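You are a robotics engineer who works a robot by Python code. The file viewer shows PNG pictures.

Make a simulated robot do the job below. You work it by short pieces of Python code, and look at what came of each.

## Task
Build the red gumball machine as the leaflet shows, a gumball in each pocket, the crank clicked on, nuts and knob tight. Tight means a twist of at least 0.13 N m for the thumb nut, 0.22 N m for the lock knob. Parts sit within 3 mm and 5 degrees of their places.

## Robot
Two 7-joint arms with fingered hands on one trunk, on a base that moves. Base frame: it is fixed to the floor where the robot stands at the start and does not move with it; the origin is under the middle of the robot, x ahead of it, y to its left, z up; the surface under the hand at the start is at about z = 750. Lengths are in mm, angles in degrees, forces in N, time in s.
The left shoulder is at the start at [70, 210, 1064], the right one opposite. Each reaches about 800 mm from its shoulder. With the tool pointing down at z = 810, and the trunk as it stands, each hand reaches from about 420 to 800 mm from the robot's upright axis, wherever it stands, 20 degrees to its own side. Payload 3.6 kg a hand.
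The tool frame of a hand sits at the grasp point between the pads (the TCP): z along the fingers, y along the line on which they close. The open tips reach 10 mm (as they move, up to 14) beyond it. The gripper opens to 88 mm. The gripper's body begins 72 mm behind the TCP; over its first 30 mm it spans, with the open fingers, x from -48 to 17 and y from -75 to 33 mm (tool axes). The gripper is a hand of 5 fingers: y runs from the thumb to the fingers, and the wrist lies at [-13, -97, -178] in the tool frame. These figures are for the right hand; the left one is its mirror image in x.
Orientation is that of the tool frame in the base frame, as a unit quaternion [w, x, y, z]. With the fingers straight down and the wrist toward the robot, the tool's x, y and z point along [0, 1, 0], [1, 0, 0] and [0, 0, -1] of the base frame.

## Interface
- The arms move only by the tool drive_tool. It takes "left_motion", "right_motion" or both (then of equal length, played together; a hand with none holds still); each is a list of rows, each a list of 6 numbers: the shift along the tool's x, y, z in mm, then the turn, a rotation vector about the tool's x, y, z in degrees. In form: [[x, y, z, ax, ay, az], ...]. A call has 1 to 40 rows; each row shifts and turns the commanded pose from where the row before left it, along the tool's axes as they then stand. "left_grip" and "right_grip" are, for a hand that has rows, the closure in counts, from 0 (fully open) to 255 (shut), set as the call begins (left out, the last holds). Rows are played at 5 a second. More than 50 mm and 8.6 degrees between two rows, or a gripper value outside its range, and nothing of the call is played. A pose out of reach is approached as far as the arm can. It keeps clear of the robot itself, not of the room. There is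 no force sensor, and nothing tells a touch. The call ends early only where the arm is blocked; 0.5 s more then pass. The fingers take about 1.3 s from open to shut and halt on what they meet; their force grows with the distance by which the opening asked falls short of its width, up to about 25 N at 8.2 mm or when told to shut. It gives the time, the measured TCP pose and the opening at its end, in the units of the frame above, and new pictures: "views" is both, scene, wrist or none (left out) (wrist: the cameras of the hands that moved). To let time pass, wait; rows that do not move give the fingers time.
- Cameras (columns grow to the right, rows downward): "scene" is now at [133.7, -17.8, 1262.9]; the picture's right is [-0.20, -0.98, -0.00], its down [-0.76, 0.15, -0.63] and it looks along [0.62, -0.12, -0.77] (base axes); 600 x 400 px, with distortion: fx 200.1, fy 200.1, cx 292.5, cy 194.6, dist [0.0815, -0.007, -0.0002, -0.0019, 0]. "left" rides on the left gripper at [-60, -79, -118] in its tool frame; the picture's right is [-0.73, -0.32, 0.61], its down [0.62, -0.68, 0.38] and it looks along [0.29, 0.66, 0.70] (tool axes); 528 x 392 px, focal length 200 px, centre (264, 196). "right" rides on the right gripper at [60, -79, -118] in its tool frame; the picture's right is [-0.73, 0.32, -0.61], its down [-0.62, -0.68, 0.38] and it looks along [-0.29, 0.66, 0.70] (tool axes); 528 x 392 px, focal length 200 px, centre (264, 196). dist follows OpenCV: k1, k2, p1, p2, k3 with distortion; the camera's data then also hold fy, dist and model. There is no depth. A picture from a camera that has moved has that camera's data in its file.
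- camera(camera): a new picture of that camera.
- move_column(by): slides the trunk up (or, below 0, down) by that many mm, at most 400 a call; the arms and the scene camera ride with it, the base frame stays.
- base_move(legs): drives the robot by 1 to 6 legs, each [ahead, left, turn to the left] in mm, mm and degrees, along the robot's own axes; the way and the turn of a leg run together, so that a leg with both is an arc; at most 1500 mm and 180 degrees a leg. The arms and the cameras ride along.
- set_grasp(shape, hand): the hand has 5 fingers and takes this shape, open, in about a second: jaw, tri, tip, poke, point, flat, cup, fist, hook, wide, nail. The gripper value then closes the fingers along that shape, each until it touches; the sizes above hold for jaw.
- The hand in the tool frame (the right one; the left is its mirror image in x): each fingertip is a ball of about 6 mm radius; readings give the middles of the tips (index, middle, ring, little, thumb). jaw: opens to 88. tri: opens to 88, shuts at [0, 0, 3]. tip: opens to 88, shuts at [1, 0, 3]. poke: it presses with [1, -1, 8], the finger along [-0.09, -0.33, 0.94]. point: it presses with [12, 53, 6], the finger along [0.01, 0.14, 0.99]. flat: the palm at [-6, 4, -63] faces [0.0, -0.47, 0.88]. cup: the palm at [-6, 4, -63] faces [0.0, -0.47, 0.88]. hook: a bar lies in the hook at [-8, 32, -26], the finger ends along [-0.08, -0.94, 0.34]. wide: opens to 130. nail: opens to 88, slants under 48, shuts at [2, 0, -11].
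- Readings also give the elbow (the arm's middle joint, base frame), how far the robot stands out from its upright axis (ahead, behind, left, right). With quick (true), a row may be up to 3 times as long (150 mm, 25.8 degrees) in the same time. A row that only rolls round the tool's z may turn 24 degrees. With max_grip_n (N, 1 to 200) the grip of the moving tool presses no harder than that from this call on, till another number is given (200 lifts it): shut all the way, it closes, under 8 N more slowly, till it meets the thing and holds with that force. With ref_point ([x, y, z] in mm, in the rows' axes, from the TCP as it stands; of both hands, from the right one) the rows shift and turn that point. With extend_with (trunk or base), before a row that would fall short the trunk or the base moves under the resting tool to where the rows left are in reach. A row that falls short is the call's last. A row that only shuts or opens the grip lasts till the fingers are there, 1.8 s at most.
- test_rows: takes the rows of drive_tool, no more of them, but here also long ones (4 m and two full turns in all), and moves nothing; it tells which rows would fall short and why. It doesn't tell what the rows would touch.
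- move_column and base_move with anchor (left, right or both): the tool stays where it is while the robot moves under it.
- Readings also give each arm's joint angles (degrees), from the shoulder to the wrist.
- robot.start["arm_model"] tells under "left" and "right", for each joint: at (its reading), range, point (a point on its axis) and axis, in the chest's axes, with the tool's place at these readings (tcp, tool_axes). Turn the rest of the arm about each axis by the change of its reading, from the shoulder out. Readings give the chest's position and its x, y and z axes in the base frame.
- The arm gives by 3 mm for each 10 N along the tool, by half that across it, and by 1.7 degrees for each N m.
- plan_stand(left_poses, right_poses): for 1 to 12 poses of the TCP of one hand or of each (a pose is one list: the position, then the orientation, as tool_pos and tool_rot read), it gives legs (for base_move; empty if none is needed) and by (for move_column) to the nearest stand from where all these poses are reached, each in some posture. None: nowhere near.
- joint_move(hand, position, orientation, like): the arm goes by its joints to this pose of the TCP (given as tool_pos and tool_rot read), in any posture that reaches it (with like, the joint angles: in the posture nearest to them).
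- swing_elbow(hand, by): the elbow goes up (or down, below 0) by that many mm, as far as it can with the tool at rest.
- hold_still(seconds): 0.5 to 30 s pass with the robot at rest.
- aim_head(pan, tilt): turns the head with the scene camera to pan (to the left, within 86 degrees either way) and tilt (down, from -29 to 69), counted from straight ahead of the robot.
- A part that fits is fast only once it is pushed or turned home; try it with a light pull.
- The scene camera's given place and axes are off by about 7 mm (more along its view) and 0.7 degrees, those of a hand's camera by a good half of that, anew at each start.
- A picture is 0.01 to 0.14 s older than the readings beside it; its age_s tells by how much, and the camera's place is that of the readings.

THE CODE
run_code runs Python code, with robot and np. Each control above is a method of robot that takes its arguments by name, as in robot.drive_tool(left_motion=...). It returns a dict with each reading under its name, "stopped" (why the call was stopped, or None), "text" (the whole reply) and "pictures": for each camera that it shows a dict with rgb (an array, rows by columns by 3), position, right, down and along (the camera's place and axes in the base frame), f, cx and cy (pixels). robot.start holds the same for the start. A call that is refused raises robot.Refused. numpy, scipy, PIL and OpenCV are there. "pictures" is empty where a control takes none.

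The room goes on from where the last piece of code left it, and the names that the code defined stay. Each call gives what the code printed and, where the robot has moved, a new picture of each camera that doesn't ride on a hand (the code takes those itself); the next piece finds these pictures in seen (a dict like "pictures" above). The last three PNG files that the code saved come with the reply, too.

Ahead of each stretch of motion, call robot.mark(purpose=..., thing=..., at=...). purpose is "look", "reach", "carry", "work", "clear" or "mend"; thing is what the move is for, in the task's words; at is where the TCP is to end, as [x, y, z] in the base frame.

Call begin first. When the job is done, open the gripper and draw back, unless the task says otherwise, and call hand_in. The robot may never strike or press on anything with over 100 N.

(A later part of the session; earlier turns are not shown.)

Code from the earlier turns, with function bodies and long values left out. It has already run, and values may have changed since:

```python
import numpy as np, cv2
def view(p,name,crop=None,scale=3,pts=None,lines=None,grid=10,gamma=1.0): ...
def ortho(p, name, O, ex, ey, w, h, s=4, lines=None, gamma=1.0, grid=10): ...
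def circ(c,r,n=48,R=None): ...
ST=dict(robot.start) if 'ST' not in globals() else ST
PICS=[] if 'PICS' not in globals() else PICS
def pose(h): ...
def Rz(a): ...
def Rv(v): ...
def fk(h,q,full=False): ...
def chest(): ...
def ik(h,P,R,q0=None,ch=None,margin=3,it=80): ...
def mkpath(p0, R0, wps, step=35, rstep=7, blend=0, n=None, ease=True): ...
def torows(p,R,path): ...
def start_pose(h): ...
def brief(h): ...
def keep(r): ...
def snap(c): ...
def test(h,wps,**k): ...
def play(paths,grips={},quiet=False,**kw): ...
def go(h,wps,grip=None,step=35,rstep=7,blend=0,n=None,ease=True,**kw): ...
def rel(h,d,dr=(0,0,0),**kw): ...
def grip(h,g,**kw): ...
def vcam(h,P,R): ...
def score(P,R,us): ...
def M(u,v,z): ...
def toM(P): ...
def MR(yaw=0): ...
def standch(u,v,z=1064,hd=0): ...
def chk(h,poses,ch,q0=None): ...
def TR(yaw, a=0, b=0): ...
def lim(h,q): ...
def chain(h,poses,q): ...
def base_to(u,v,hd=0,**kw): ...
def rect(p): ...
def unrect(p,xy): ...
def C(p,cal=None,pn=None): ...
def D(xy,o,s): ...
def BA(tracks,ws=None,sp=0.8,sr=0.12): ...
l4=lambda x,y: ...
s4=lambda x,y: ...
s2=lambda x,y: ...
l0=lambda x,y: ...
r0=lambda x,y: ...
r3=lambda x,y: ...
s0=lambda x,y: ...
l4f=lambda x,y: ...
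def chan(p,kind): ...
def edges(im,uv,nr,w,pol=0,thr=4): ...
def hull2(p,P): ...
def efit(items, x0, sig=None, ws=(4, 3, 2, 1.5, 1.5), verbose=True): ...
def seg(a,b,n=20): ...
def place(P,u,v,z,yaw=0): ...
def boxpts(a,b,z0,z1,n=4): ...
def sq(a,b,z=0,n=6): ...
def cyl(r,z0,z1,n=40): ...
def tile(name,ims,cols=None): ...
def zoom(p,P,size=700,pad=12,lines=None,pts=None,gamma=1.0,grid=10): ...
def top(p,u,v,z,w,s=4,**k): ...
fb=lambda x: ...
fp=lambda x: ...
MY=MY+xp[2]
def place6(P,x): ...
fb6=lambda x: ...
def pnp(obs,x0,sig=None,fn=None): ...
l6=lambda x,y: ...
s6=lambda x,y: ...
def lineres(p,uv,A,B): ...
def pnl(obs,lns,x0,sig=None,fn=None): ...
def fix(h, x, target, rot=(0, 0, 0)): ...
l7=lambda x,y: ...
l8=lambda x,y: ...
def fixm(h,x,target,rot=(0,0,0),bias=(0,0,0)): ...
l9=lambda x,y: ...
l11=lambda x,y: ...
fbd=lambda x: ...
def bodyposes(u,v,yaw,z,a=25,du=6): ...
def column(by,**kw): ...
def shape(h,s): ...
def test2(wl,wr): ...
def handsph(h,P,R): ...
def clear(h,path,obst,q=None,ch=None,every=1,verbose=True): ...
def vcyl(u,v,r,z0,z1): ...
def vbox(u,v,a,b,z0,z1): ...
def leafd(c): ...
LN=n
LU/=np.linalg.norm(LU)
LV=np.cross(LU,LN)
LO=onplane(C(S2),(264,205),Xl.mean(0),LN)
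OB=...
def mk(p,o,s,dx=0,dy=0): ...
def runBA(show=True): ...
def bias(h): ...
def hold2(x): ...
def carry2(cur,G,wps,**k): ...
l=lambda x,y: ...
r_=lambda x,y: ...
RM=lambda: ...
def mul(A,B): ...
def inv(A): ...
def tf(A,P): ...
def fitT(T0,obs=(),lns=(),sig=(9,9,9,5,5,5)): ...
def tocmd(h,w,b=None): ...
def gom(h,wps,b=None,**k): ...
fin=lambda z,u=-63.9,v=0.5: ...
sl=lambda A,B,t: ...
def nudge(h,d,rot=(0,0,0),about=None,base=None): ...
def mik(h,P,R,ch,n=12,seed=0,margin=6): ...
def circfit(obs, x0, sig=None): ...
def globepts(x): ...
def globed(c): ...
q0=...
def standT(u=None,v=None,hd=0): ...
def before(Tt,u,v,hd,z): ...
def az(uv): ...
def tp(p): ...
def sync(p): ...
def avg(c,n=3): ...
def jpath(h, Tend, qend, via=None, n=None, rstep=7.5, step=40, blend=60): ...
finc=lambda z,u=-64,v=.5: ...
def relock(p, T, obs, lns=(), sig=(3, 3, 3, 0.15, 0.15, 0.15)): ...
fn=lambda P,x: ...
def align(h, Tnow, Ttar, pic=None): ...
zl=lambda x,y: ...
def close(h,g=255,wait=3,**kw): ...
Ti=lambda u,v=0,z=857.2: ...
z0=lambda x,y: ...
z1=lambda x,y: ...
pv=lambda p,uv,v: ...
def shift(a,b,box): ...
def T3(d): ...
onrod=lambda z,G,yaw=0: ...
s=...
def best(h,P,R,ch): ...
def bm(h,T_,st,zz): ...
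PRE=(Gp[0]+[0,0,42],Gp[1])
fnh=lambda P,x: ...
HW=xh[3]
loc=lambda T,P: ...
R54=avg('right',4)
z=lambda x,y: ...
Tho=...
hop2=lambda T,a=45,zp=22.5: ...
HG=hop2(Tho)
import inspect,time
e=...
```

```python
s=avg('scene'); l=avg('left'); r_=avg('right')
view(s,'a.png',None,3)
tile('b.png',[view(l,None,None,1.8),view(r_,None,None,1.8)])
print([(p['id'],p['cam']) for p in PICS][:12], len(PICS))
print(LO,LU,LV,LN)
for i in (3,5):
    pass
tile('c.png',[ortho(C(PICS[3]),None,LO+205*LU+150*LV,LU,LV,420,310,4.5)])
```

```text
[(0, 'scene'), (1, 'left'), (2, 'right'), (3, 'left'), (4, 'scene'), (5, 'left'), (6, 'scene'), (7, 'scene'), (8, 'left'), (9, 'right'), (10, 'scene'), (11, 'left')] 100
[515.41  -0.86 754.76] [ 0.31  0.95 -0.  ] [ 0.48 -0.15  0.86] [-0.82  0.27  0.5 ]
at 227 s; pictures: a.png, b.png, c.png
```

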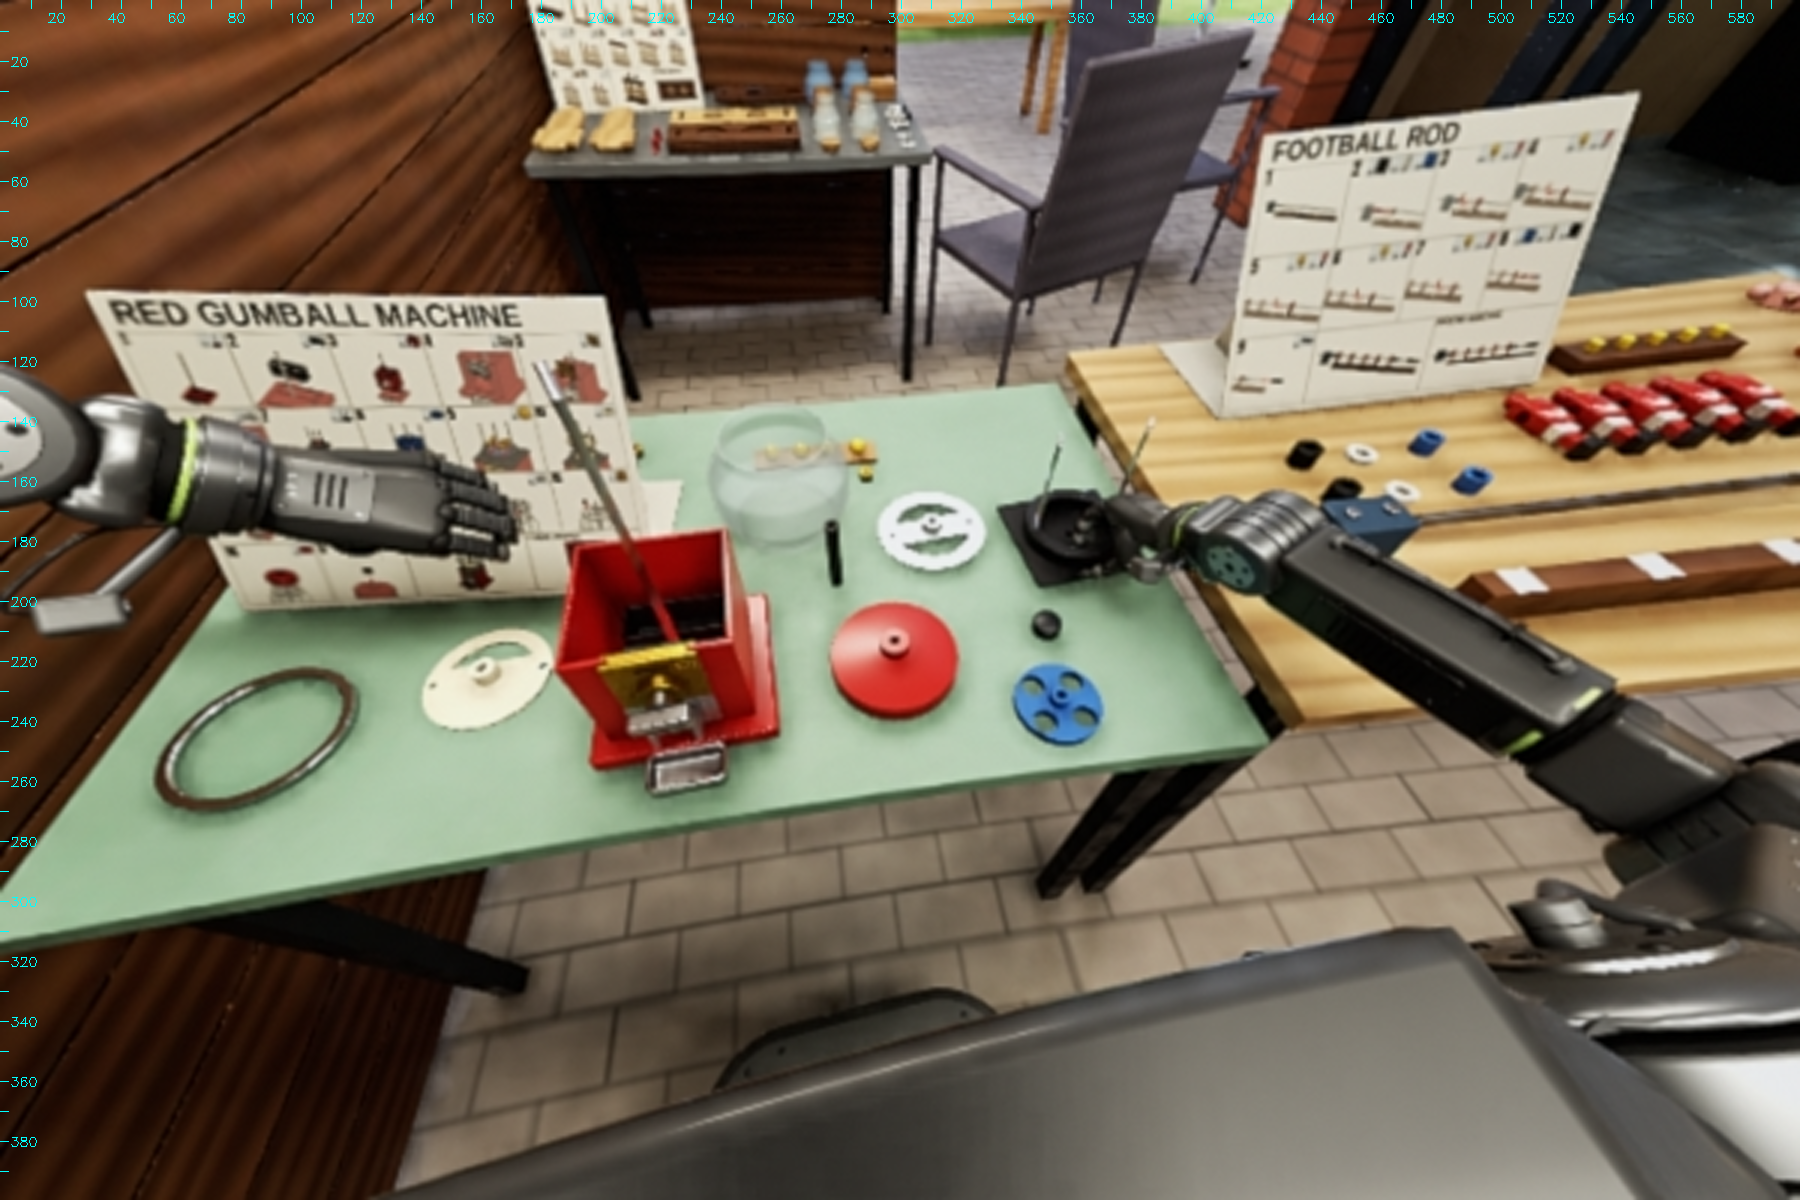

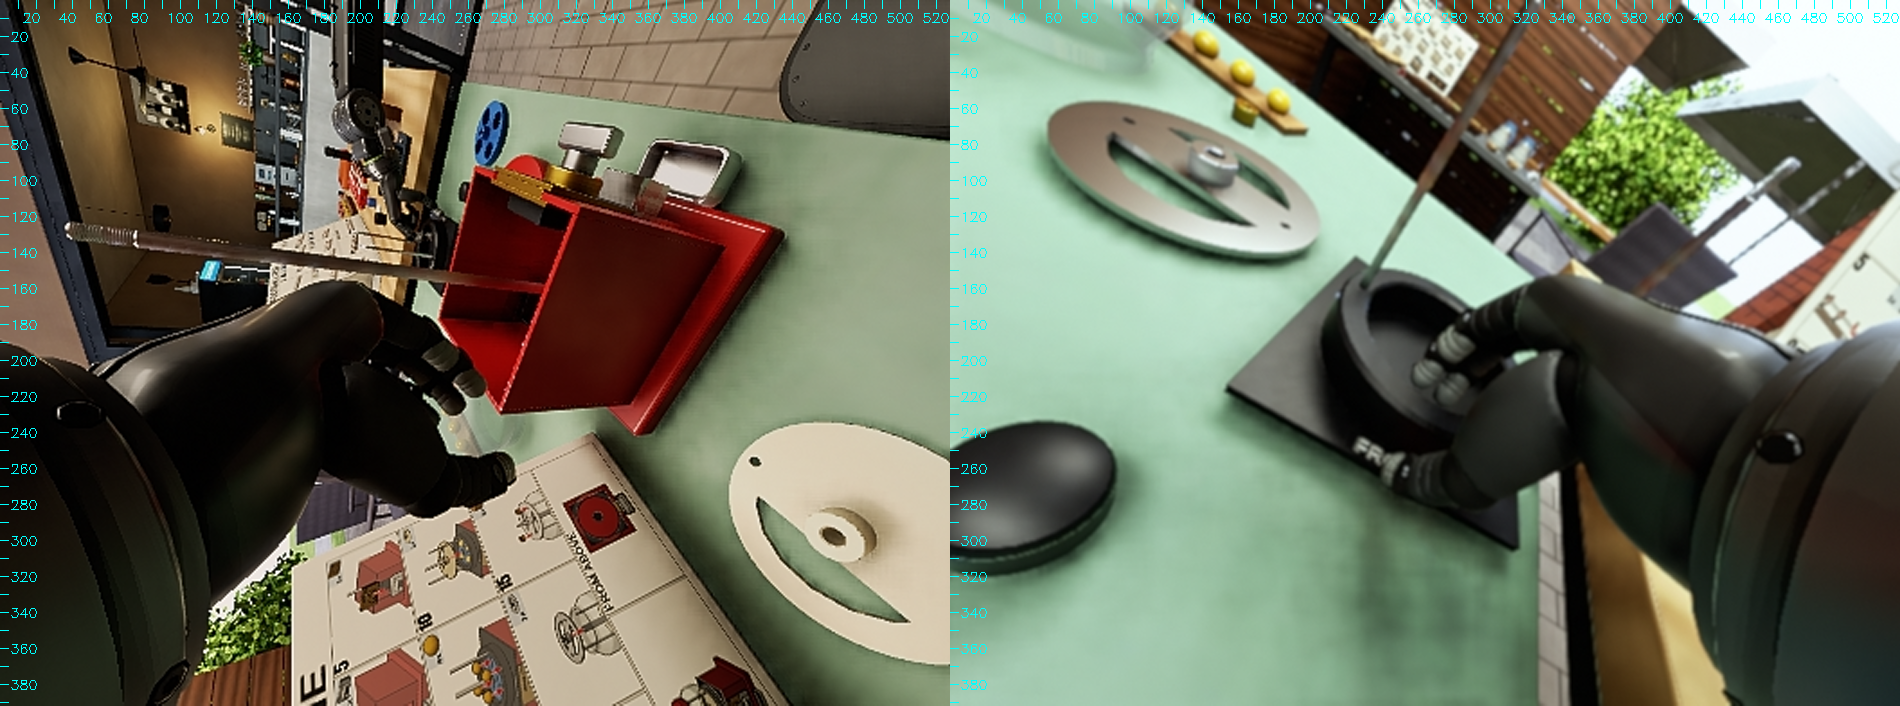

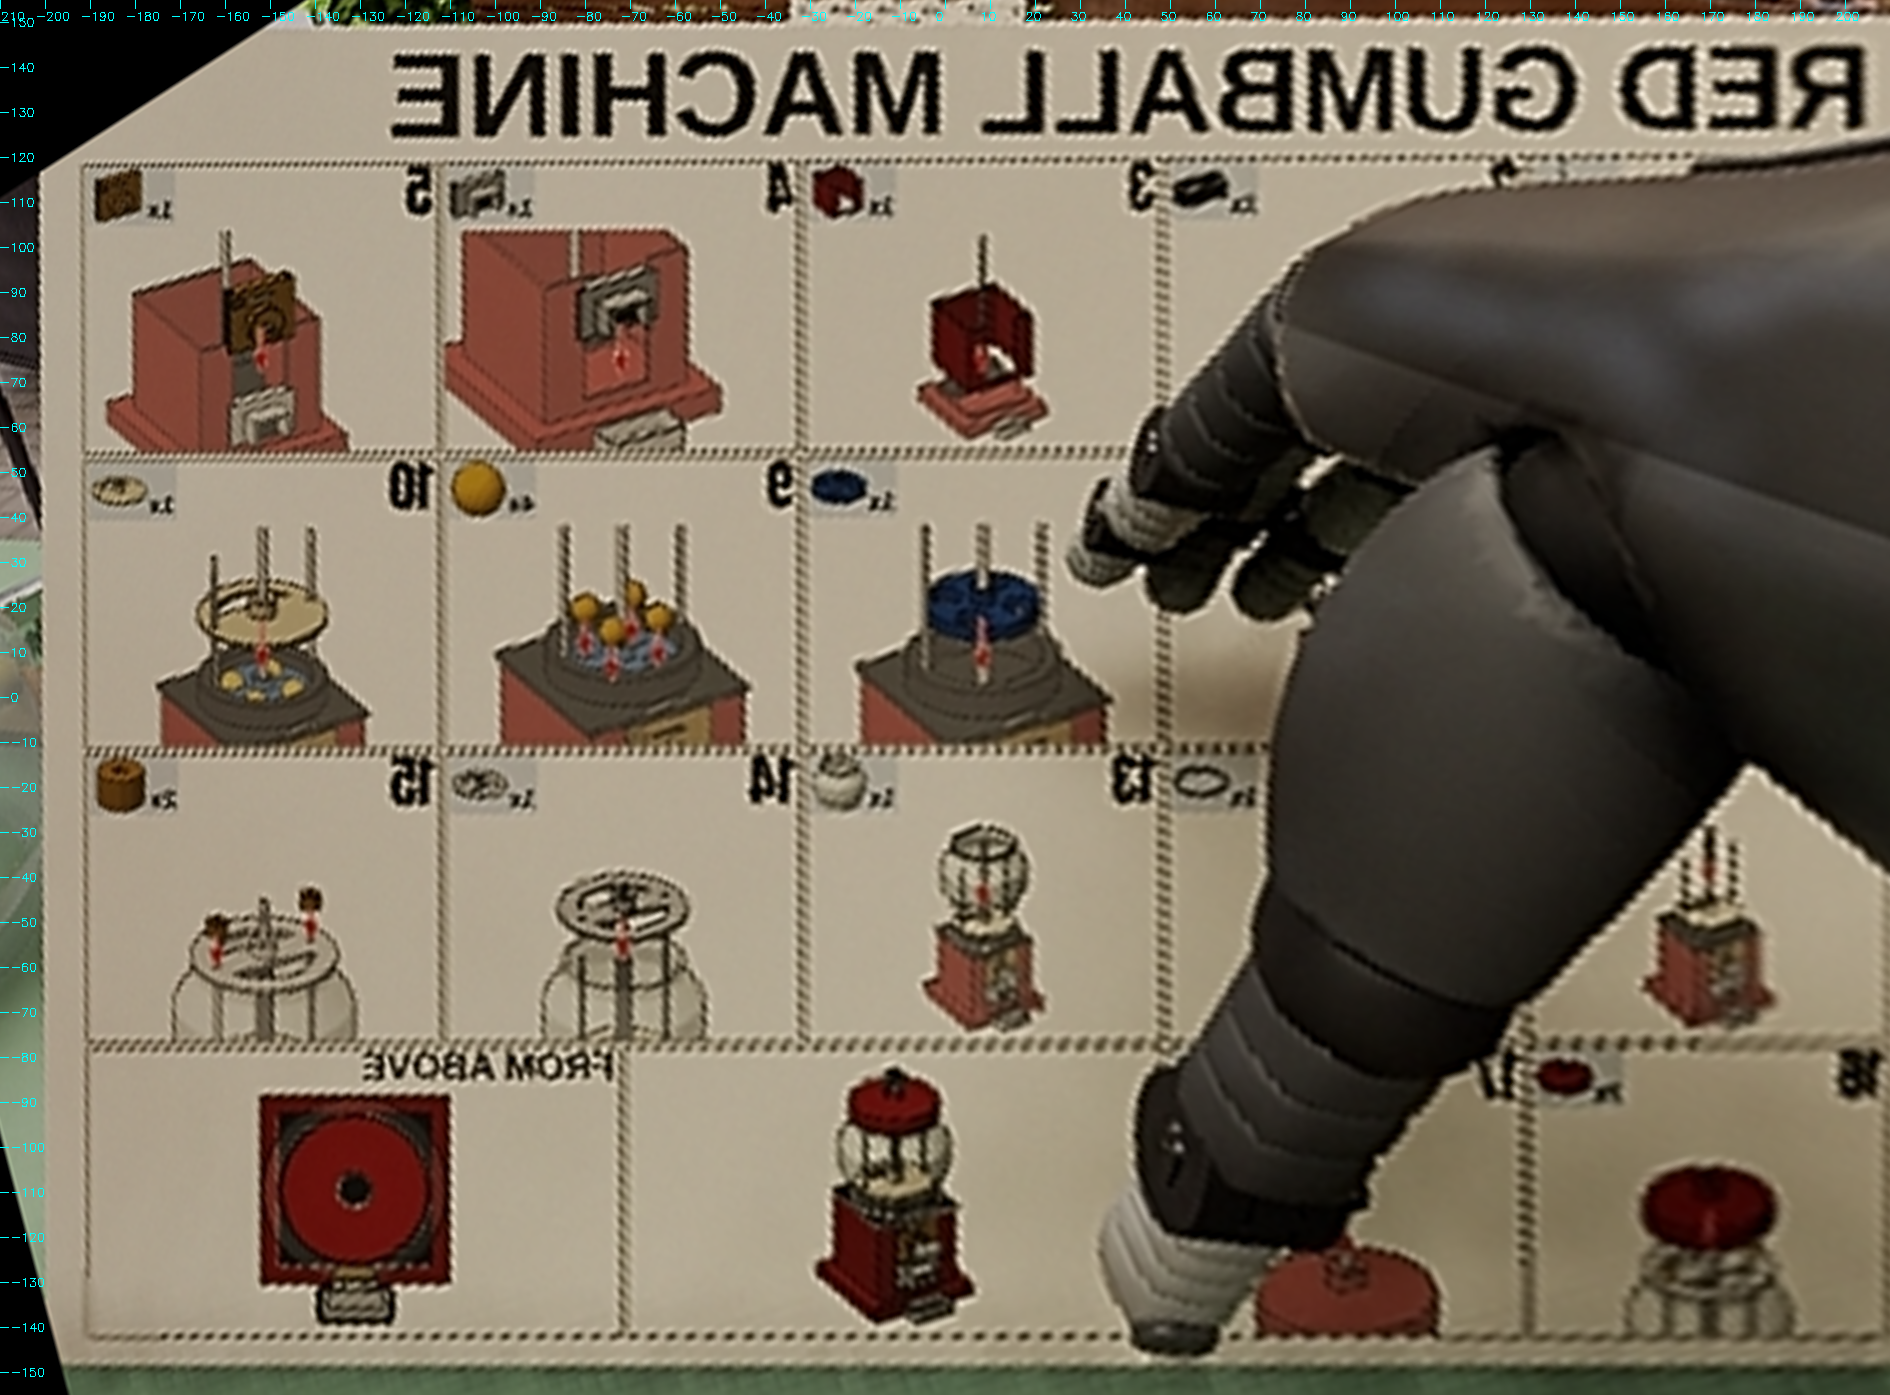

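```python
OB['hop']=vcyl(110.8,-458.2,55,750,783)
OB['crank']=vbox(-85,0,45,50,840,875)
HG=hop2(Tho)
print({h:toM(HG[h][0]) for h in HG})
for st in [(-450,-330,0),(-450,-400,0),(-420,-400,0),(-430,-440,0),(-400,-440,0)]:
  for zz in (1100,1170,1240):
    ch=standch(st[0],st[1],zz,st[2]);s=''
    for h in HG:
        o=best(h,*HG[h],ch)
        if o is None: s+=f' {h} none |';continue
        m,q,pts=o
        ds={}
        S=[(pts[3]+(pts[5]-pts[3])*t,70-18*t) for t in np.linspace(0,1,9)]+[(pts[1]+(pts[3]-pts[1])*t,65) for t in np.linspace(0,1,6)]
        for k,f in OB.items(): ds[k]=min(f(toM(c))-r for c,r in S)
        k=min(ds,key=ds.get)
        s+=f' {h} m {m:.0f} q {np.round(q).astype(int)} elb {np.round(toM(pts[3])).astype(int)} {k} {ds[k]:.0f} |'
    print(st,zz,s)
for h in HG:
    c=vcam(h,*HG[h]);print(h,toM(c['position']),Rz(-MY)@c['along'])
```

```text
{'left': array([ 107.52, -409.26,  774.62]), 'right': array([ 112.15, -507.15,  774.6 ])}
(-450, -330, 0) 1100  left m 41 q [ 65  18 -93  91  21 -38  -1] elb [-110  -49  973] body 9 | right m 42 q [  74   56 -105   99   90   -9  -74] elb [-198 -779 1042] table 118 |
(-450, -330, 0) 1170  left m 38 q [ 58  15 -95  81  12 -30   2] elb [-126  -66 1007] body 44 | right m 29 q [  74   49 -118   89   56    5  -39] elb [-172 -752 1098] table 118 |
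(-450, -330, 0) 1240  left m 33 q [ 50  10 -93  66   2 -21   5] elb [-148  -94 1041] lid 70 | right m 36 q [  61   42 -111   75   41   11  -28] elb [-172 -726 1115] table 118 |
(-450, -400, 0) 1100  left m 46 q [ 63  30 -91  98  24 -34  -7] elb [-132  -59  975] body 22 | right m 44 q [ 68  48 -96 100  51 -16 -36] elb [-175 -820 1014] table 118 |
(-450, -400, 0) 1170  left m 50 q [ 56  27 -92  88  14 -27  -3] elb [-144  -76 1010] body 56 | right m 47 q [  62   43 -100   90   38   -8  -27] elb [-170 -799 1053] table 118 |
(-450, -400, 0) 1240  left m 44 q [ 48  21 -91  74   4 -18   0] elb [-161 -103 1043] lid 70 | right m 49 q [ 54  37 -98  76  28   0 -22] elb [-172 -770 1084] table 118 |
(-420, -400, 0) 1100  left m 39 q [ 61  32 -91 105  18 -38  -3] elb [-111  -49  968] body 6 | right m 37 q [ 64  52 -93 107  41 -19 -29] elb [-162 -833 1006] table 118 |
(-420, -400, 0) 1170  left m 49 q [ 54  29 -92  95   9 -31   0] elb [-125  -64 1003] body 41 | right m 47 q [ 57  47 -95  97  29 -12 -22] elb [-161 -814 1043] table 118 |
(-420, -400, 0) 1240  left m 47 q [ 46  24 -90  82  -2 -22   4] elb [-143  -89 1037] lid 70 | right m 55 q [ 48  41 -92  84  18  -4 -17] elb [-165 -787 1073] table 118 |
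(-430, -440, 0) 1100  left m 38 q [ 61  38 -90 106  23 -33  -8] elb [-136  -60  975] body 25 | right m 39 q [ 64  45 -92 105  36 -23 -23] elb [-150 -846  996] table 118 |
(-430, -440, 0) 1170  left m 48 q [ 54  35 -91  96  12 -26  -4] elb [-146  -77 1011] body 58 | right m 49 q [ 57  41 -94  95  25 -16 -18] elb [-152 -827 1032] table 118 |
(-430, -440, 0) 1240  left m 52 q [ 45  29 -89  82   2 -18  -1] elb [-161 -103 1043] lid 70 | right m 55 q [ 49  35 -92  81  15  -8 -14] elb [-160 -800 1064] table 118 |
(-400, -440, 0) 1100  left m 32 q [ 59  41 -90 112  17 -37  -5] elb [-117  -51  970] body 9 | right m 33 q [ 61  48 -91 111  29 -26 -18] elb [-134 -857  989] table 118 |
(-400, -440, 0) 1170  left m 42 q [ 51  37 -90 102   7 -30  -1] elb [-129  -66 1005] body 44 | right m 43 q [ 53  44 -92 101  18 -19 -13] elb [-139 -840 1025] table 118 |
(-400, -440, 0) 1240  left m 55 q [ 42  32 -88  89  -4 -22   3] elb [-145  -90 1038] lid 70 | right m 56 q [ 45  38 -89  88   8 -11  -9] elb [-149 -814 1056] table 118 |
left [ -21.87 -336.04  815.39] [ 0.73 -0.62 -0.29]
right [  -9.11 -592.33  815.42] [ 0.67  0.69 -0.29]
at 227 s; pictures: none, as the robot has not moved
```

```python
pr,Rr=start_pose('right');pl,Rl=start_pose('left')
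print(toM(pr),toM(pl))
wr=[(pr+[0,0,32],Rr,14),(M(25,-490,830),sl(Rr,HG['right'][1],.25),25)]
wl=[(M(0,100,1020),sl(Rl,HG['left'][1],.8))]
print(test2(wl,wr))
PRE={h:(HG[h][0]+Tho[1]@[-50,0,36],HG[h][1]) for h in HG}
# preview the descent of the left arm from the new stand
chn=standch(-440,-380,1240,0)
T0=(M(43,-170,1172),wl[0][1]); o=best('left',*T0,chn)
q0,e,_=ik('left',*wl[0]); print(q0,e)
path=mkpath(*T0,[(M(30,-330,1000),HG['left'][1]),PRE['left']],blend=80)
clear('left',path,OB,q=q0,ch=chn)
```

```text
[  63.5  -462.48  776.37] [ 20.75 115.71 950.25]
Traceback (most recent call last):
  File "code126", line 5, in <module>
    print(test2(wl,wr))
          ~~~~~^^^^^^^
  File "code32", line 10, in test2
    return robot.test_rows(**a)['text']
           ~~~~~~~~~~~~~~~^^^^^
Refused: give rows for one hand, or as many for the one as for the other
at 227 s; pictures: none, as the robot has not moved
```

```python
print(test('left',wl));print(test('right',wr))
PRE={h:(HG[h][0]+Tho[1]@[-50,0,36],HG[h][1]) for h in HG}
chn=standch(-440,-380,1240,0)
T0=(M(43,-170,1172),wl[0][1])
q0,e,_=ik('left',*wl[0]); print(q0,e)
path=mkpath(*T0,[(M(30,-330,1000),HG['left'][1]),PRE['left']],blend=80)
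clear('left',path,OB,q=q0,ch=chn)
clear('left',mkpath(pl,Rl,wl),OB);clear('right',mkpath(pr,Rr,wr),OB)
print([ (np.round(toM(c)),r) for c,r in handsph('left',*wl[0])])
```

```text
every row is in reach
left fingertips at the last pose, as now bent (base frame): [[401.0, 70.0, 1014.0], [412.0, 68.0, 1024.0], [420.0, 67.0, 1035.0], [422.0, 65.0, 1052.0], [412.0, 110.0, 1019.0]]
every row is in reach
right fingertips at the last pose, as now bent (base frame): [[342.0, -485.0, 833.0], [345.0, -499.0, 835.0], [305.0, -518.0, 874.0], [305.0, -527.0, 879.0], [301.0, -502.0, 819.0]]
[ 81.24  76.64 -65.28 126.32  95.96 -50.89 -53.91] 0.06962157067421518
left rows 15 ikerr 0.3 {'rod': (88, 8, 'fore'), 'leaf': (305, 0, 'hand3'), 'globe': (200, 11, 'hand3'), 'hop': (15, 14, 'hand0'), 'sleeve': (160, 14, 'fore'), 'body': (84, 14, 'fore'), 'lid': (74, 14, 'hand12'), 'wall': (356, 0, 'fore'), 'table': (46, 14, 'hand0'), 'crank': (98, 14, 'fore')} q [ 41  25 -83  93   3 -33  -8]
left rows 4 ikerr 0.1 {'rod': (52, 3, 'hand0'), 'leaf': (182, 0, 'hand1'), 'globe': (217, 0, 'hand1'), 'hop': (511, 0, 'hand1'), 'sleeve': (249, 0, 'hand1'), 'body': (51, 0, 'hand0'), 'lid': (268, 0, 'hand0'), 'wall': (84, 3, 'fore'), 'table': (196, 0, 'hand0'), 'crank': (112, 0, 'hand0')} q [ 81  77 -65 126  96 -51 -54]
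right rows 8 ikerr 0.3 {'rod': (403, 0, 'hand12'), 'leaf': (479, 0, 'hand0'), 'globe': (267, 1, 'hand0'), 'hop': (-7, 0, 'hand1'), 'sleeve': (266, 0, 'hand12'), 'body': (341, 2, 'hand12'), 'lid': (158, 0, 'hand12'), 'wall': (802, 7, 'upper'), 'table': (10, 0, 'hand3'), 'crank': (381, 0, 'hand12')} q [  2  86 -22 109  73 -17   2]
[(array([  -4.,   65., 1016.]), 9), (array([  17.,   65., 1035.]), 9), (array([  17.,   65., 1054.]), 9), (array([  -0.,  135., 1020.]), 10), (array([ -27.,  145., 1050.]), 18), (array([ -54.,  150., 1080.]), 22), (array([ -39.,   85., 1066.]), 20), (array([ -18.,   85., 1085.]), 20), (array([ -60.,  114., 1094.]), 25), (array([ -45.,  114., 1107.]), 25), (array([ -74.,  154., 1122.]), 40), (array([-110.,  196., 1161.]), 48), (array([-126.,  178., 1071.]), 20), (array([-116.,  184., 1104.]), 18)]
at 227 s; pictures: scene
```

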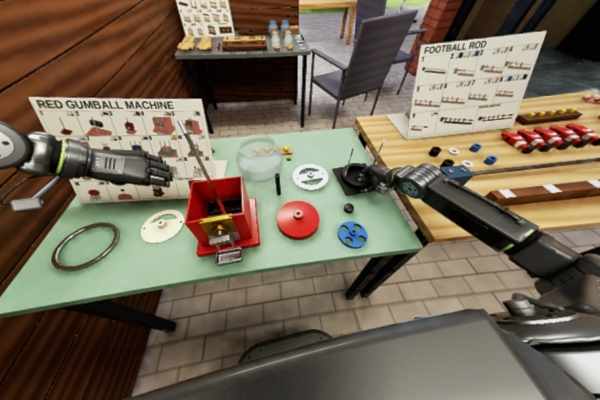

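```python
robot.mark(purpose='reach',thing='hopper',at=[float(x) for x in HG['right'][0]])
wl=[(M(15,100,1020),wl[0][1])]
a_=mkpath(pr,Rr,wr,blend=15);b_=mkpath(pl,Rl,wl,n=len(a_))
play({'left':b_,'right':a_})
column(1240-ST['chest position'][2],anchor='right')
print(toM(pose('left')[0]),toM(pose('right')[0]))
assert pose('left')[0][2]>1160
base_to(-440,-380,0,anchor='right')
shape('right','jaw')
print(brief('left'),toM(pose('left')[0]));print(brief('right'),toM(pose('right')[0]))
```

```text
left pos [ 421.4   87.3 1020.9] gap 28.3 q [80.1, 74.9, -63.9, 123.8, 95.8, -51.7, -55.3] elb [160.9, 430.2, 1085.6] chestz 1087.7 t 229.1
   meas-cmd [-1.04  1.28  0.9 ] rot [ 0.17 -0.26 -0.01]
right pos [ 321.4 -497.6  829.5] gap 31.5 q [1.5, 87.7, -22.1, 110.1, 72.4, -15.6, 3.1] elb [-99.7, -558.7, 1064.0] chestz 1087.7 t 229.1
   meas-cmd [-1.84 -1.93 -0.5 ] rot [-0.12  0.11  0.04]
chest [-99.1, -32.7, 1240.3] None
[  14.55   99.49 1171.5 ] [  24.03 -491.03  828.5 ]
base at [-433.38 -380.45    0.  ] 0.5489979602243817 None [522.0, 267.0, 571.0, 370.0]
right jaw [[4.8, 47.9, 3.0], [-9.3, 49.1, 4.3], [-23.6, 43.0, 1.9], [-36.3, 39.0, -12.2], [0.0, -48.1, 2.6]] 82.6
left pos [ 416.6 -180.1 1171.3] gap 28.3 q [80.8, 75.1, -64.9, 123.8, 96.0, -51.2, -55.5] elb [152.2, 163.0, 1238.5] chestz 1239.6 t 239.2 [  58.44 -162.61 1171.3 ]
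right pos [ 323.1 -491.9  829.4] gap 82.6 q [-7.3, 19.6, -22.6, 114.9, 4.7, -44.6, 6.6] elb [-104.6, -609.7, 946.3] chestz 1239.6 t 239.2 [  24.17 -486.32  829.4 ]
at 239 s; pictures: scene
```

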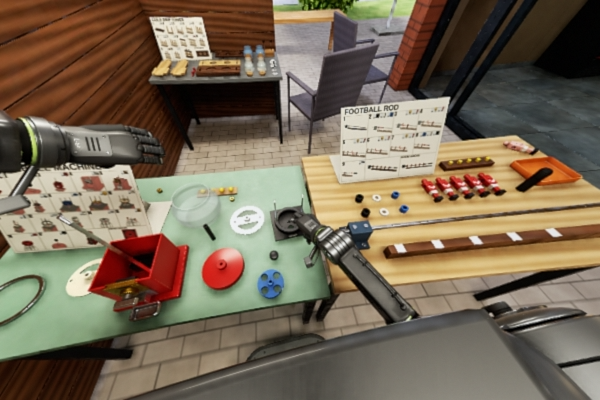

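```python
pl,Rl=start_pose('left');pr,Rr=start_pose('right')
wl=[(M(30,-330,1000),HG['left'][1]),PRE['left']];wr=[PRE['right']]
print(test('left',wl));print(test('right',wr))
a_=mkpath(pl,Rl,wl,blend=80);b_=mkpath(pr,Rr,wr,n=len(a_))
clear('left',a_,OB);clear('right',b_,OB)
```

```text
every row is in reach
left fingertips at the last pose, as now bent (base frame): [[364.0, -446.0, 806.0], [373.0, -448.0, 816.0], [381.0, -449.0, 828.0], [383.0, -450.0, 845.0], [372.0, -406.0, 811.0]]
every row is in reach
right fingertips at the last pose, as now bent (base frame): [[362.0, -475.0, 806.0], [372.0, -475.0, 815.0], [381.0, -482.0, 827.0], [379.0, -486.0, 845.0], [351.0, -571.0, 810.0]]
left rows 15 ikerr 0.3 {'rod': (84, 8, 'fore'), 'leaf': (291, 0, 'hand3'), 'globe': (200, 11, 'hand3'), 'hop': (15, 14, 'hand0'), 'sleeve': (159, 14, 'fore'), 'body': (81, 14, 'fore'), 'lid': (74, 14, 'hand12'), 'wall': (354, 0, 'fore'), 'table': (46, 14, 'hand0'), 'crank': (94, 14, 'fore')} q [ 40  25 -83  94   3 -34  -7]
right rows 15 ikerr 0.2 {'rod': (456, 6, 'hand0'), 'leaf': (494, 4, 'hand0'), 'globe': (290, 13, 'hand1'), 'hop': (15, 14, 'hand0'), 'sleeve': (289, 4, 'hand0'), 'body': (389, 0, 'hand12'), 'lid': (196, 5, 'hand0'), 'wall': (998, 0, 'hand12'), 'table': (46, 14, 'hand0'), 'crank': (428, 0, 'hand12')} q [ 38  51 -78  99  39 -12 -45]
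at 239 s; pictures: scene
```

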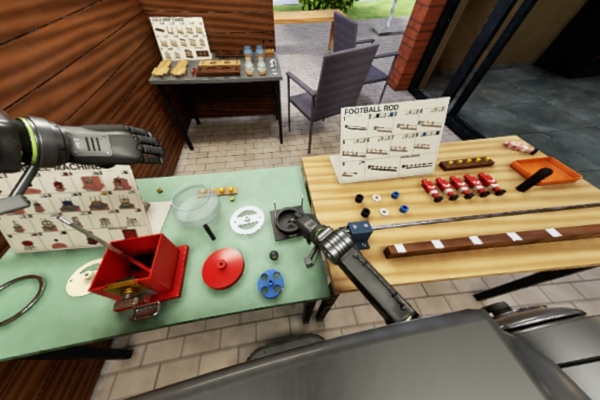

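```python
play({'left':a_,'right':b_},{'left':152,'right':152})
l=avg('left');r_=avg('right')
def hoplines(T):
    return [tf(T,sq(2*HW,2*HW,8)),tf(T,circ([0,0,31],54.7)),tf(T,circ([0,0,31],43)),tf(T,seg([0,49,31],[0,49,168])),tf(T,seg([0,-49,31],[0,-49,168]))]
tile('a.png',[view(C(l),None,(100,20,420,340),3,lines=hoplines(Tho),gamma=.7),view(C(r_),None,(110,20,430,340),3,lines=hoplines(Tho),gamma=.7)])
tile('b.png',[view(C(l),None,(100,20,420,340),3,gamma=.7),view(C(r_),None,(110,20,430,340),3,gamma=.7)])
print(l['id'],r_['id'])
```

```text
left pos [ 366.4 -425.6  811.4] gap 35.2 q [39.1, 25.5, -81.7, 95.7, 2.8, -34.4, -8.5] elb [199.6, -34.8, 1018.8] chestz 1239.1 t 242.8
   meas-cmd [-3.33 -0.93  0.8 ] rot [-0.06  0.22 -0.28]
right pos [ 356.  -523.7  809.7] gap 35.1 q [37.3, 51.6, -77.4, 100.0, 39.0, -12.1, -44.6] elb [17.6, -764.7, 1072.9] chestz 1239.1 t 242.8
   meas-cmd [-0.19 -1.97 -0.89] rot [ 0.11 -0.    0.17]
100 101
at 243 s; pictures: scene, a.png, b.png
```

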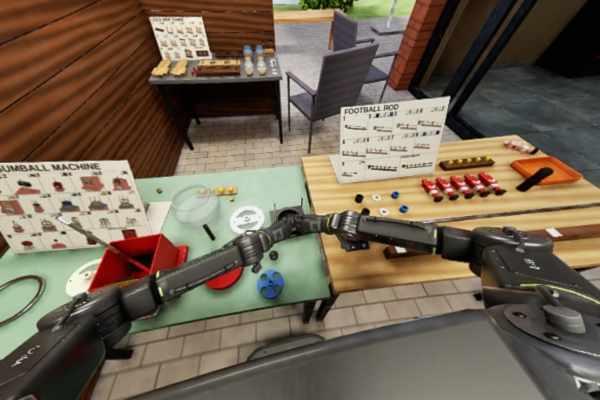

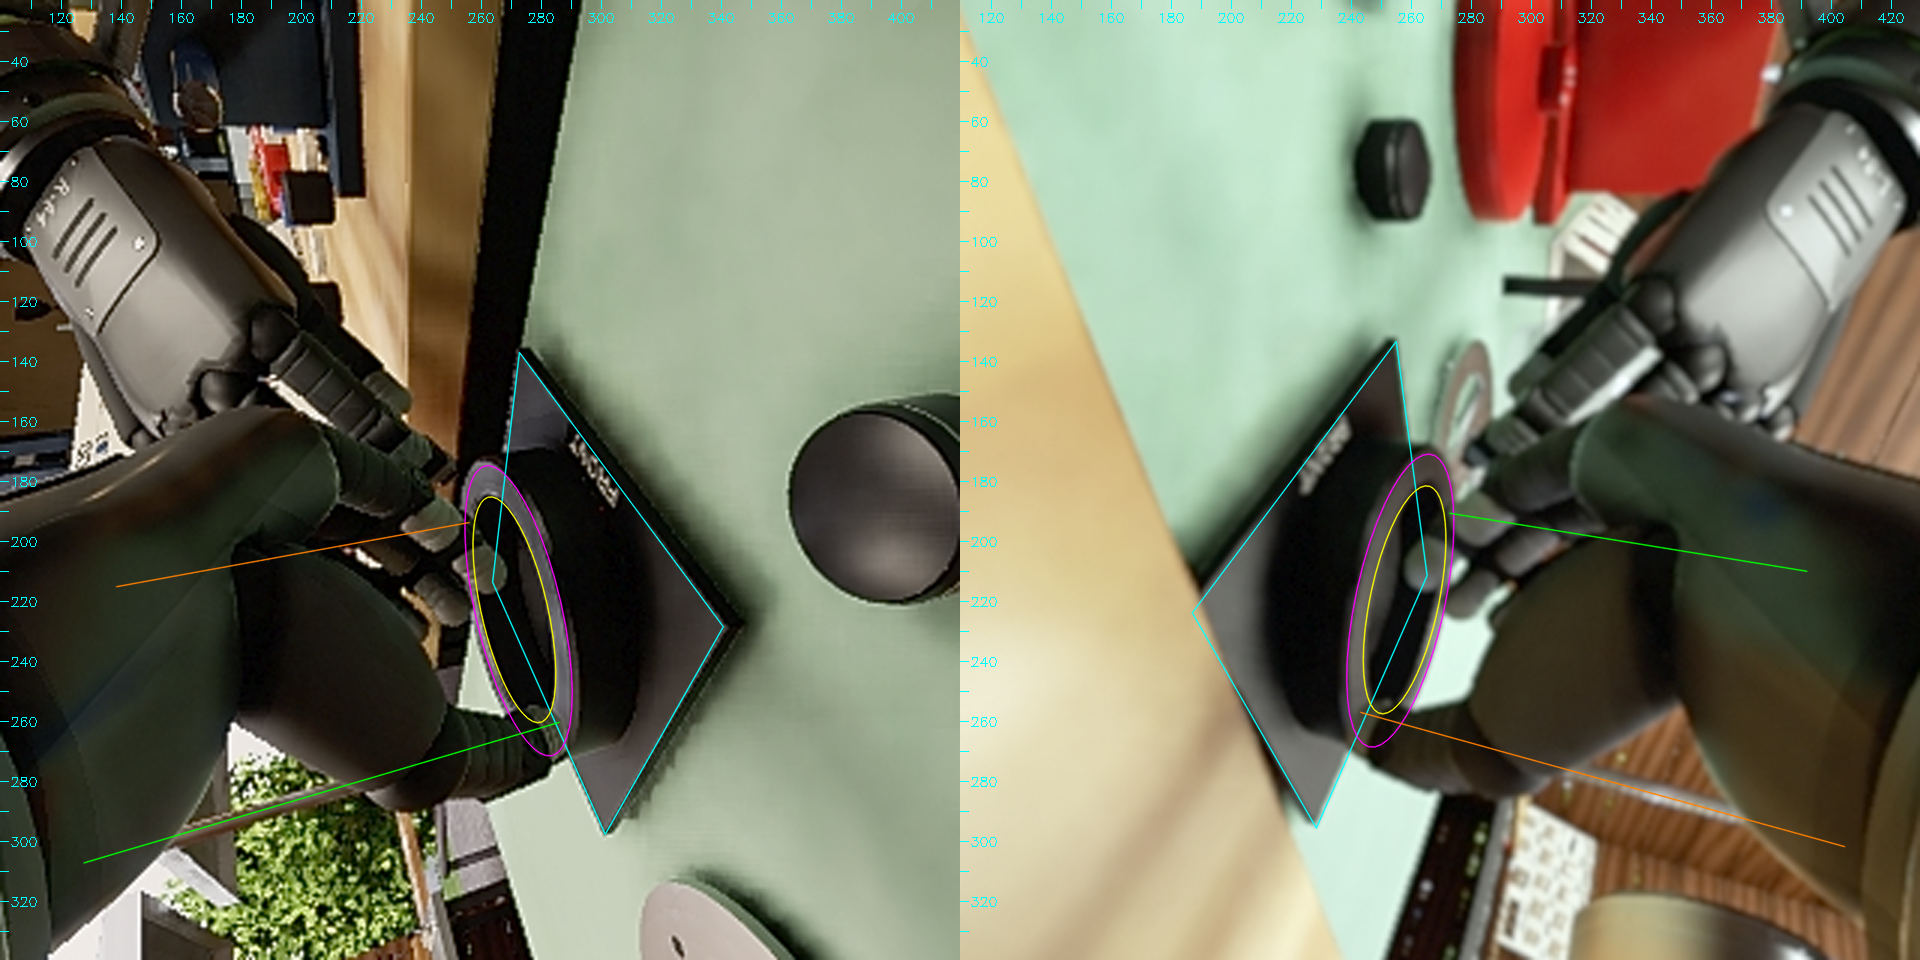

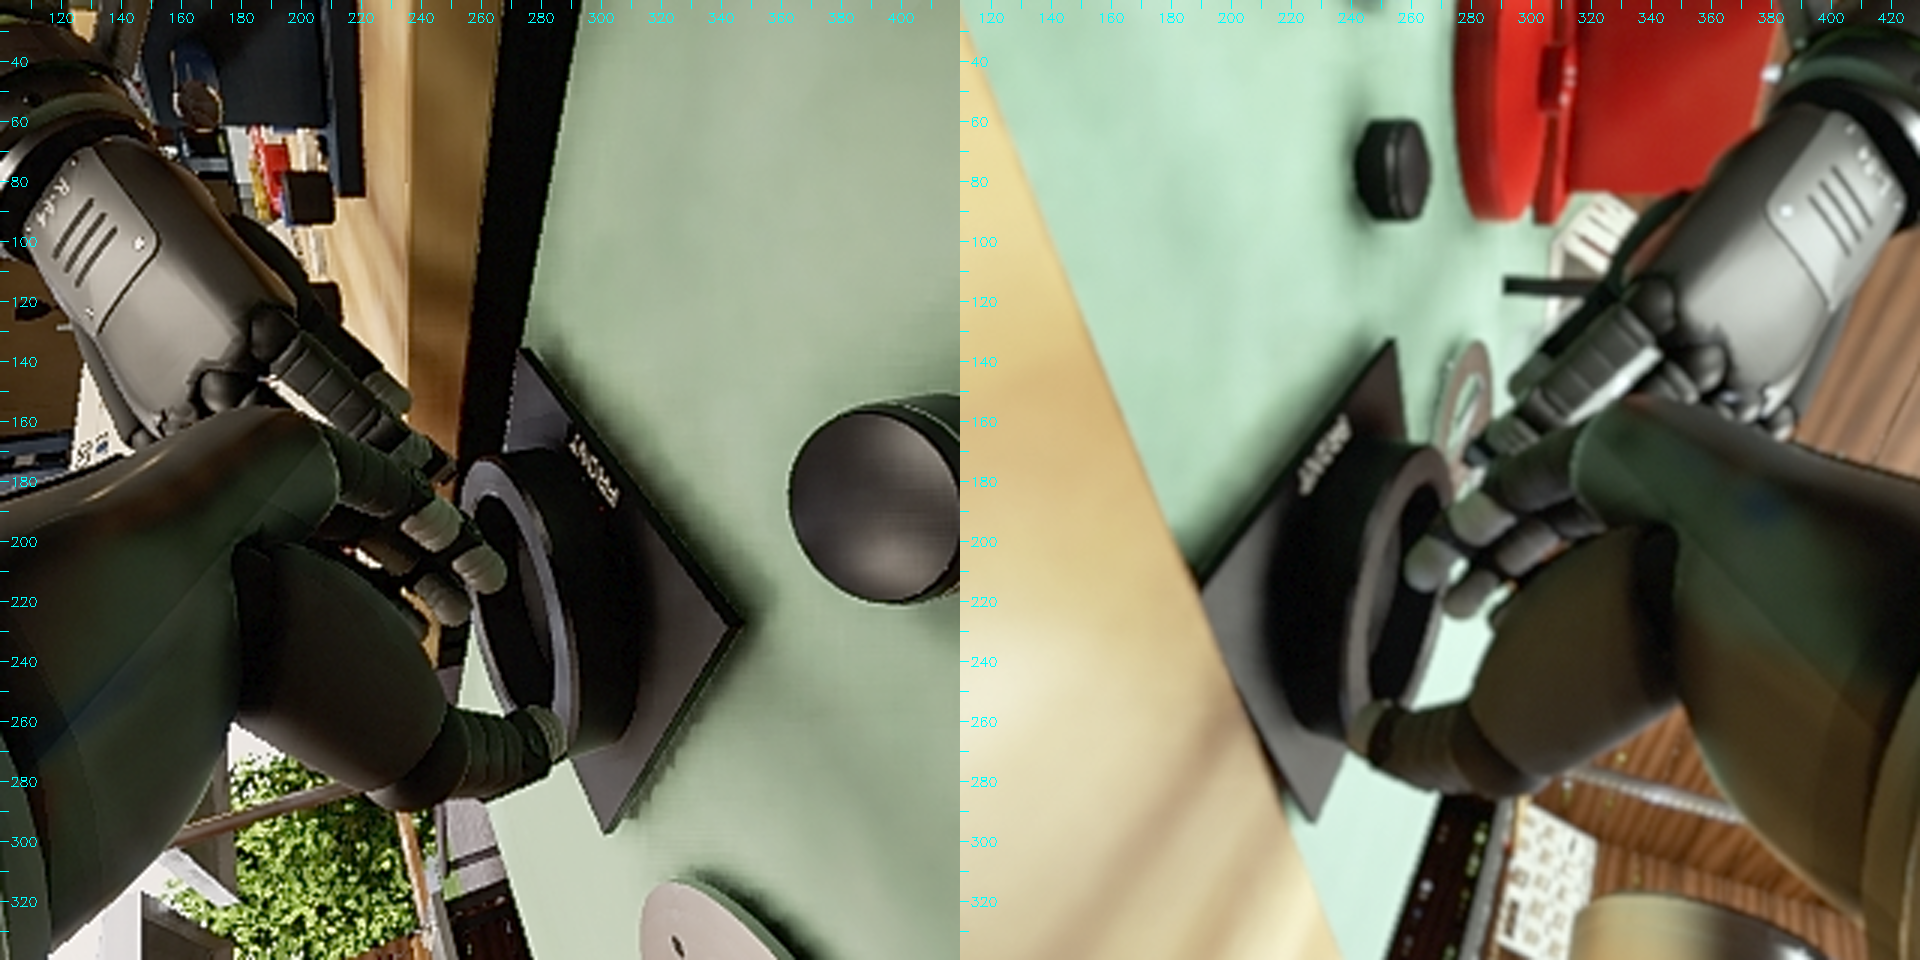

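```python
L_=mk(l,(100,20),3);R_=mk(r_,(110,20),3,960,0)
f=lambda m,x,y,P:(PICS[m(x,y)[0]],m(x,y)[1],P)
ol=[f(L_,523,350,[-HW,-HW,8]),f(L_,728,625,[-HW,HW,8]),f(L_,607,831,[HW,HW,8])]
or_=[f(R_,1393,341,[-HW,HW,8]),f(R_,1313,822,[HW,-HW,8])]
Tl=fitT(Tho,ol,sig=(4,4,2,.1,.1,1));Tr=fitT(Tho,or_,[(r_,R_(1205,585)[1],[-HW,HW,8],[-HW,-HW,8]),(r_,R_(1225,665)[1],[-HW,-HW,8],[HW,-HW,8])],sig=(4,4,2,.1,.1,1))
print(toM(Tl[0]),toM(Tr[0]))
```

```text
pnl [-0.6  -0.14 -1.19  0.   -0.   -0.25] sd [0.64 0.42 0.46 0.05 0.05 0.2 ] 
 res [-0.27 -0.08 -0.05 -0.    0.02  0.18]
pnl [ 0.24  1.64 -1.72  0.   -0.   -0.27] sd [0.6  0.48 0.46 0.05 0.05 0.26] 
 res [ 0.21 -0.4   0.16  0.3   0.17 -0.12]
[ 110.25 -458.29  750.93] [ 111.08 -456.51  750.39]
at 243 s; pictures: none, as the robot has not moved
```

```python
G_={'left':hop2(Tl,zp=23)['left'],'right':hop2(Tr,zp=23)['right']};paths={}
for h in G_:
    P,R=G_[h]
    w=[tocmd(h,(P+Tho[1]@[-16,0,22],R,16)),tocmd(h,(P,R,9))]
    paths[h]=mkpath(*start_pose(h),w,blend=10,n=8)
play(paths)
l=avg('left');r_=avg('right')
tile('b.png',[view(C(l),None,(120,70,440,390),3,gamma=.6),view(C(r_),None,(90,70,410,390),3,gamma=.6)])
print(l['id'],r_['id'])
for h in G_: print(h,loc(Tho,pose(h)[0]))
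```

```text
STOPPED stopped in row 4 (right hand): the arm was blocked; the commanded pose is now the measured one
t: 244.0
left_tool_pos: [382.3, -426.1, 803.8]
left_tool_rot: [0.028, 0.922, -0.066, 0.38]
left_finger_gap: 35.5
left_shape: jaw
left_fingertips: [[-4.7, 23.5, 2.4], [9.4, 23.7, 2.8], [22.5, 23.8, -0.3], [36.4, 24.6, -9.3], [-0.1, -25.0, 1.9]]
left_joint angles: [40.0, 24.5, -81.7, 91.6, 4.1, -31.3, -9.4]
left_elbow: [205.7, -39.4, 1017.9]
right_tool_pos: [368.0, -526.8, 806.2]
right_tool_rot: [0.381, 0.064, 0.922, -0.024]
right_finger_gap: 36.8
right_shape: jaw
right_fingertips: [[4.9, 23.0, 3.3], [-10.5, 24.9, 2.9], [-22.9, 24.2, 0.0], [-35.6, 26.0, -10.1], [0.1, -25.1, 2.2]]
right_joint ang
left pos [ 382.3 -426.1  803.8] gap 35.5 q [40.0, 24.5, -81.7, 91.6, 4.1, -31.3, -9.4] elb [205.7, -39.4, 1017.9] chestz 1239.1 t 244.0
   meas-cmd [-38.33   5.22  30.19] rot [-0.03  0.41 -0.29]
right pos [ 368.  -526.8  806.2] gap 36.8 q [40.8, 50.3, -81.1, 96.6, 42.0, -10.0, -45.7] elb [28.8, -759.6, 1077.1] chestz 1239.1 t 244.0
   meas-cmd [-38.67  -1.55  31.95] rot [0.33 0.1  0.53]
102 103
left [-39.35  48.49  52.82]
right [-40.39 -52.85  53.93]
at 244 s; pictures: scene, b.png
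```

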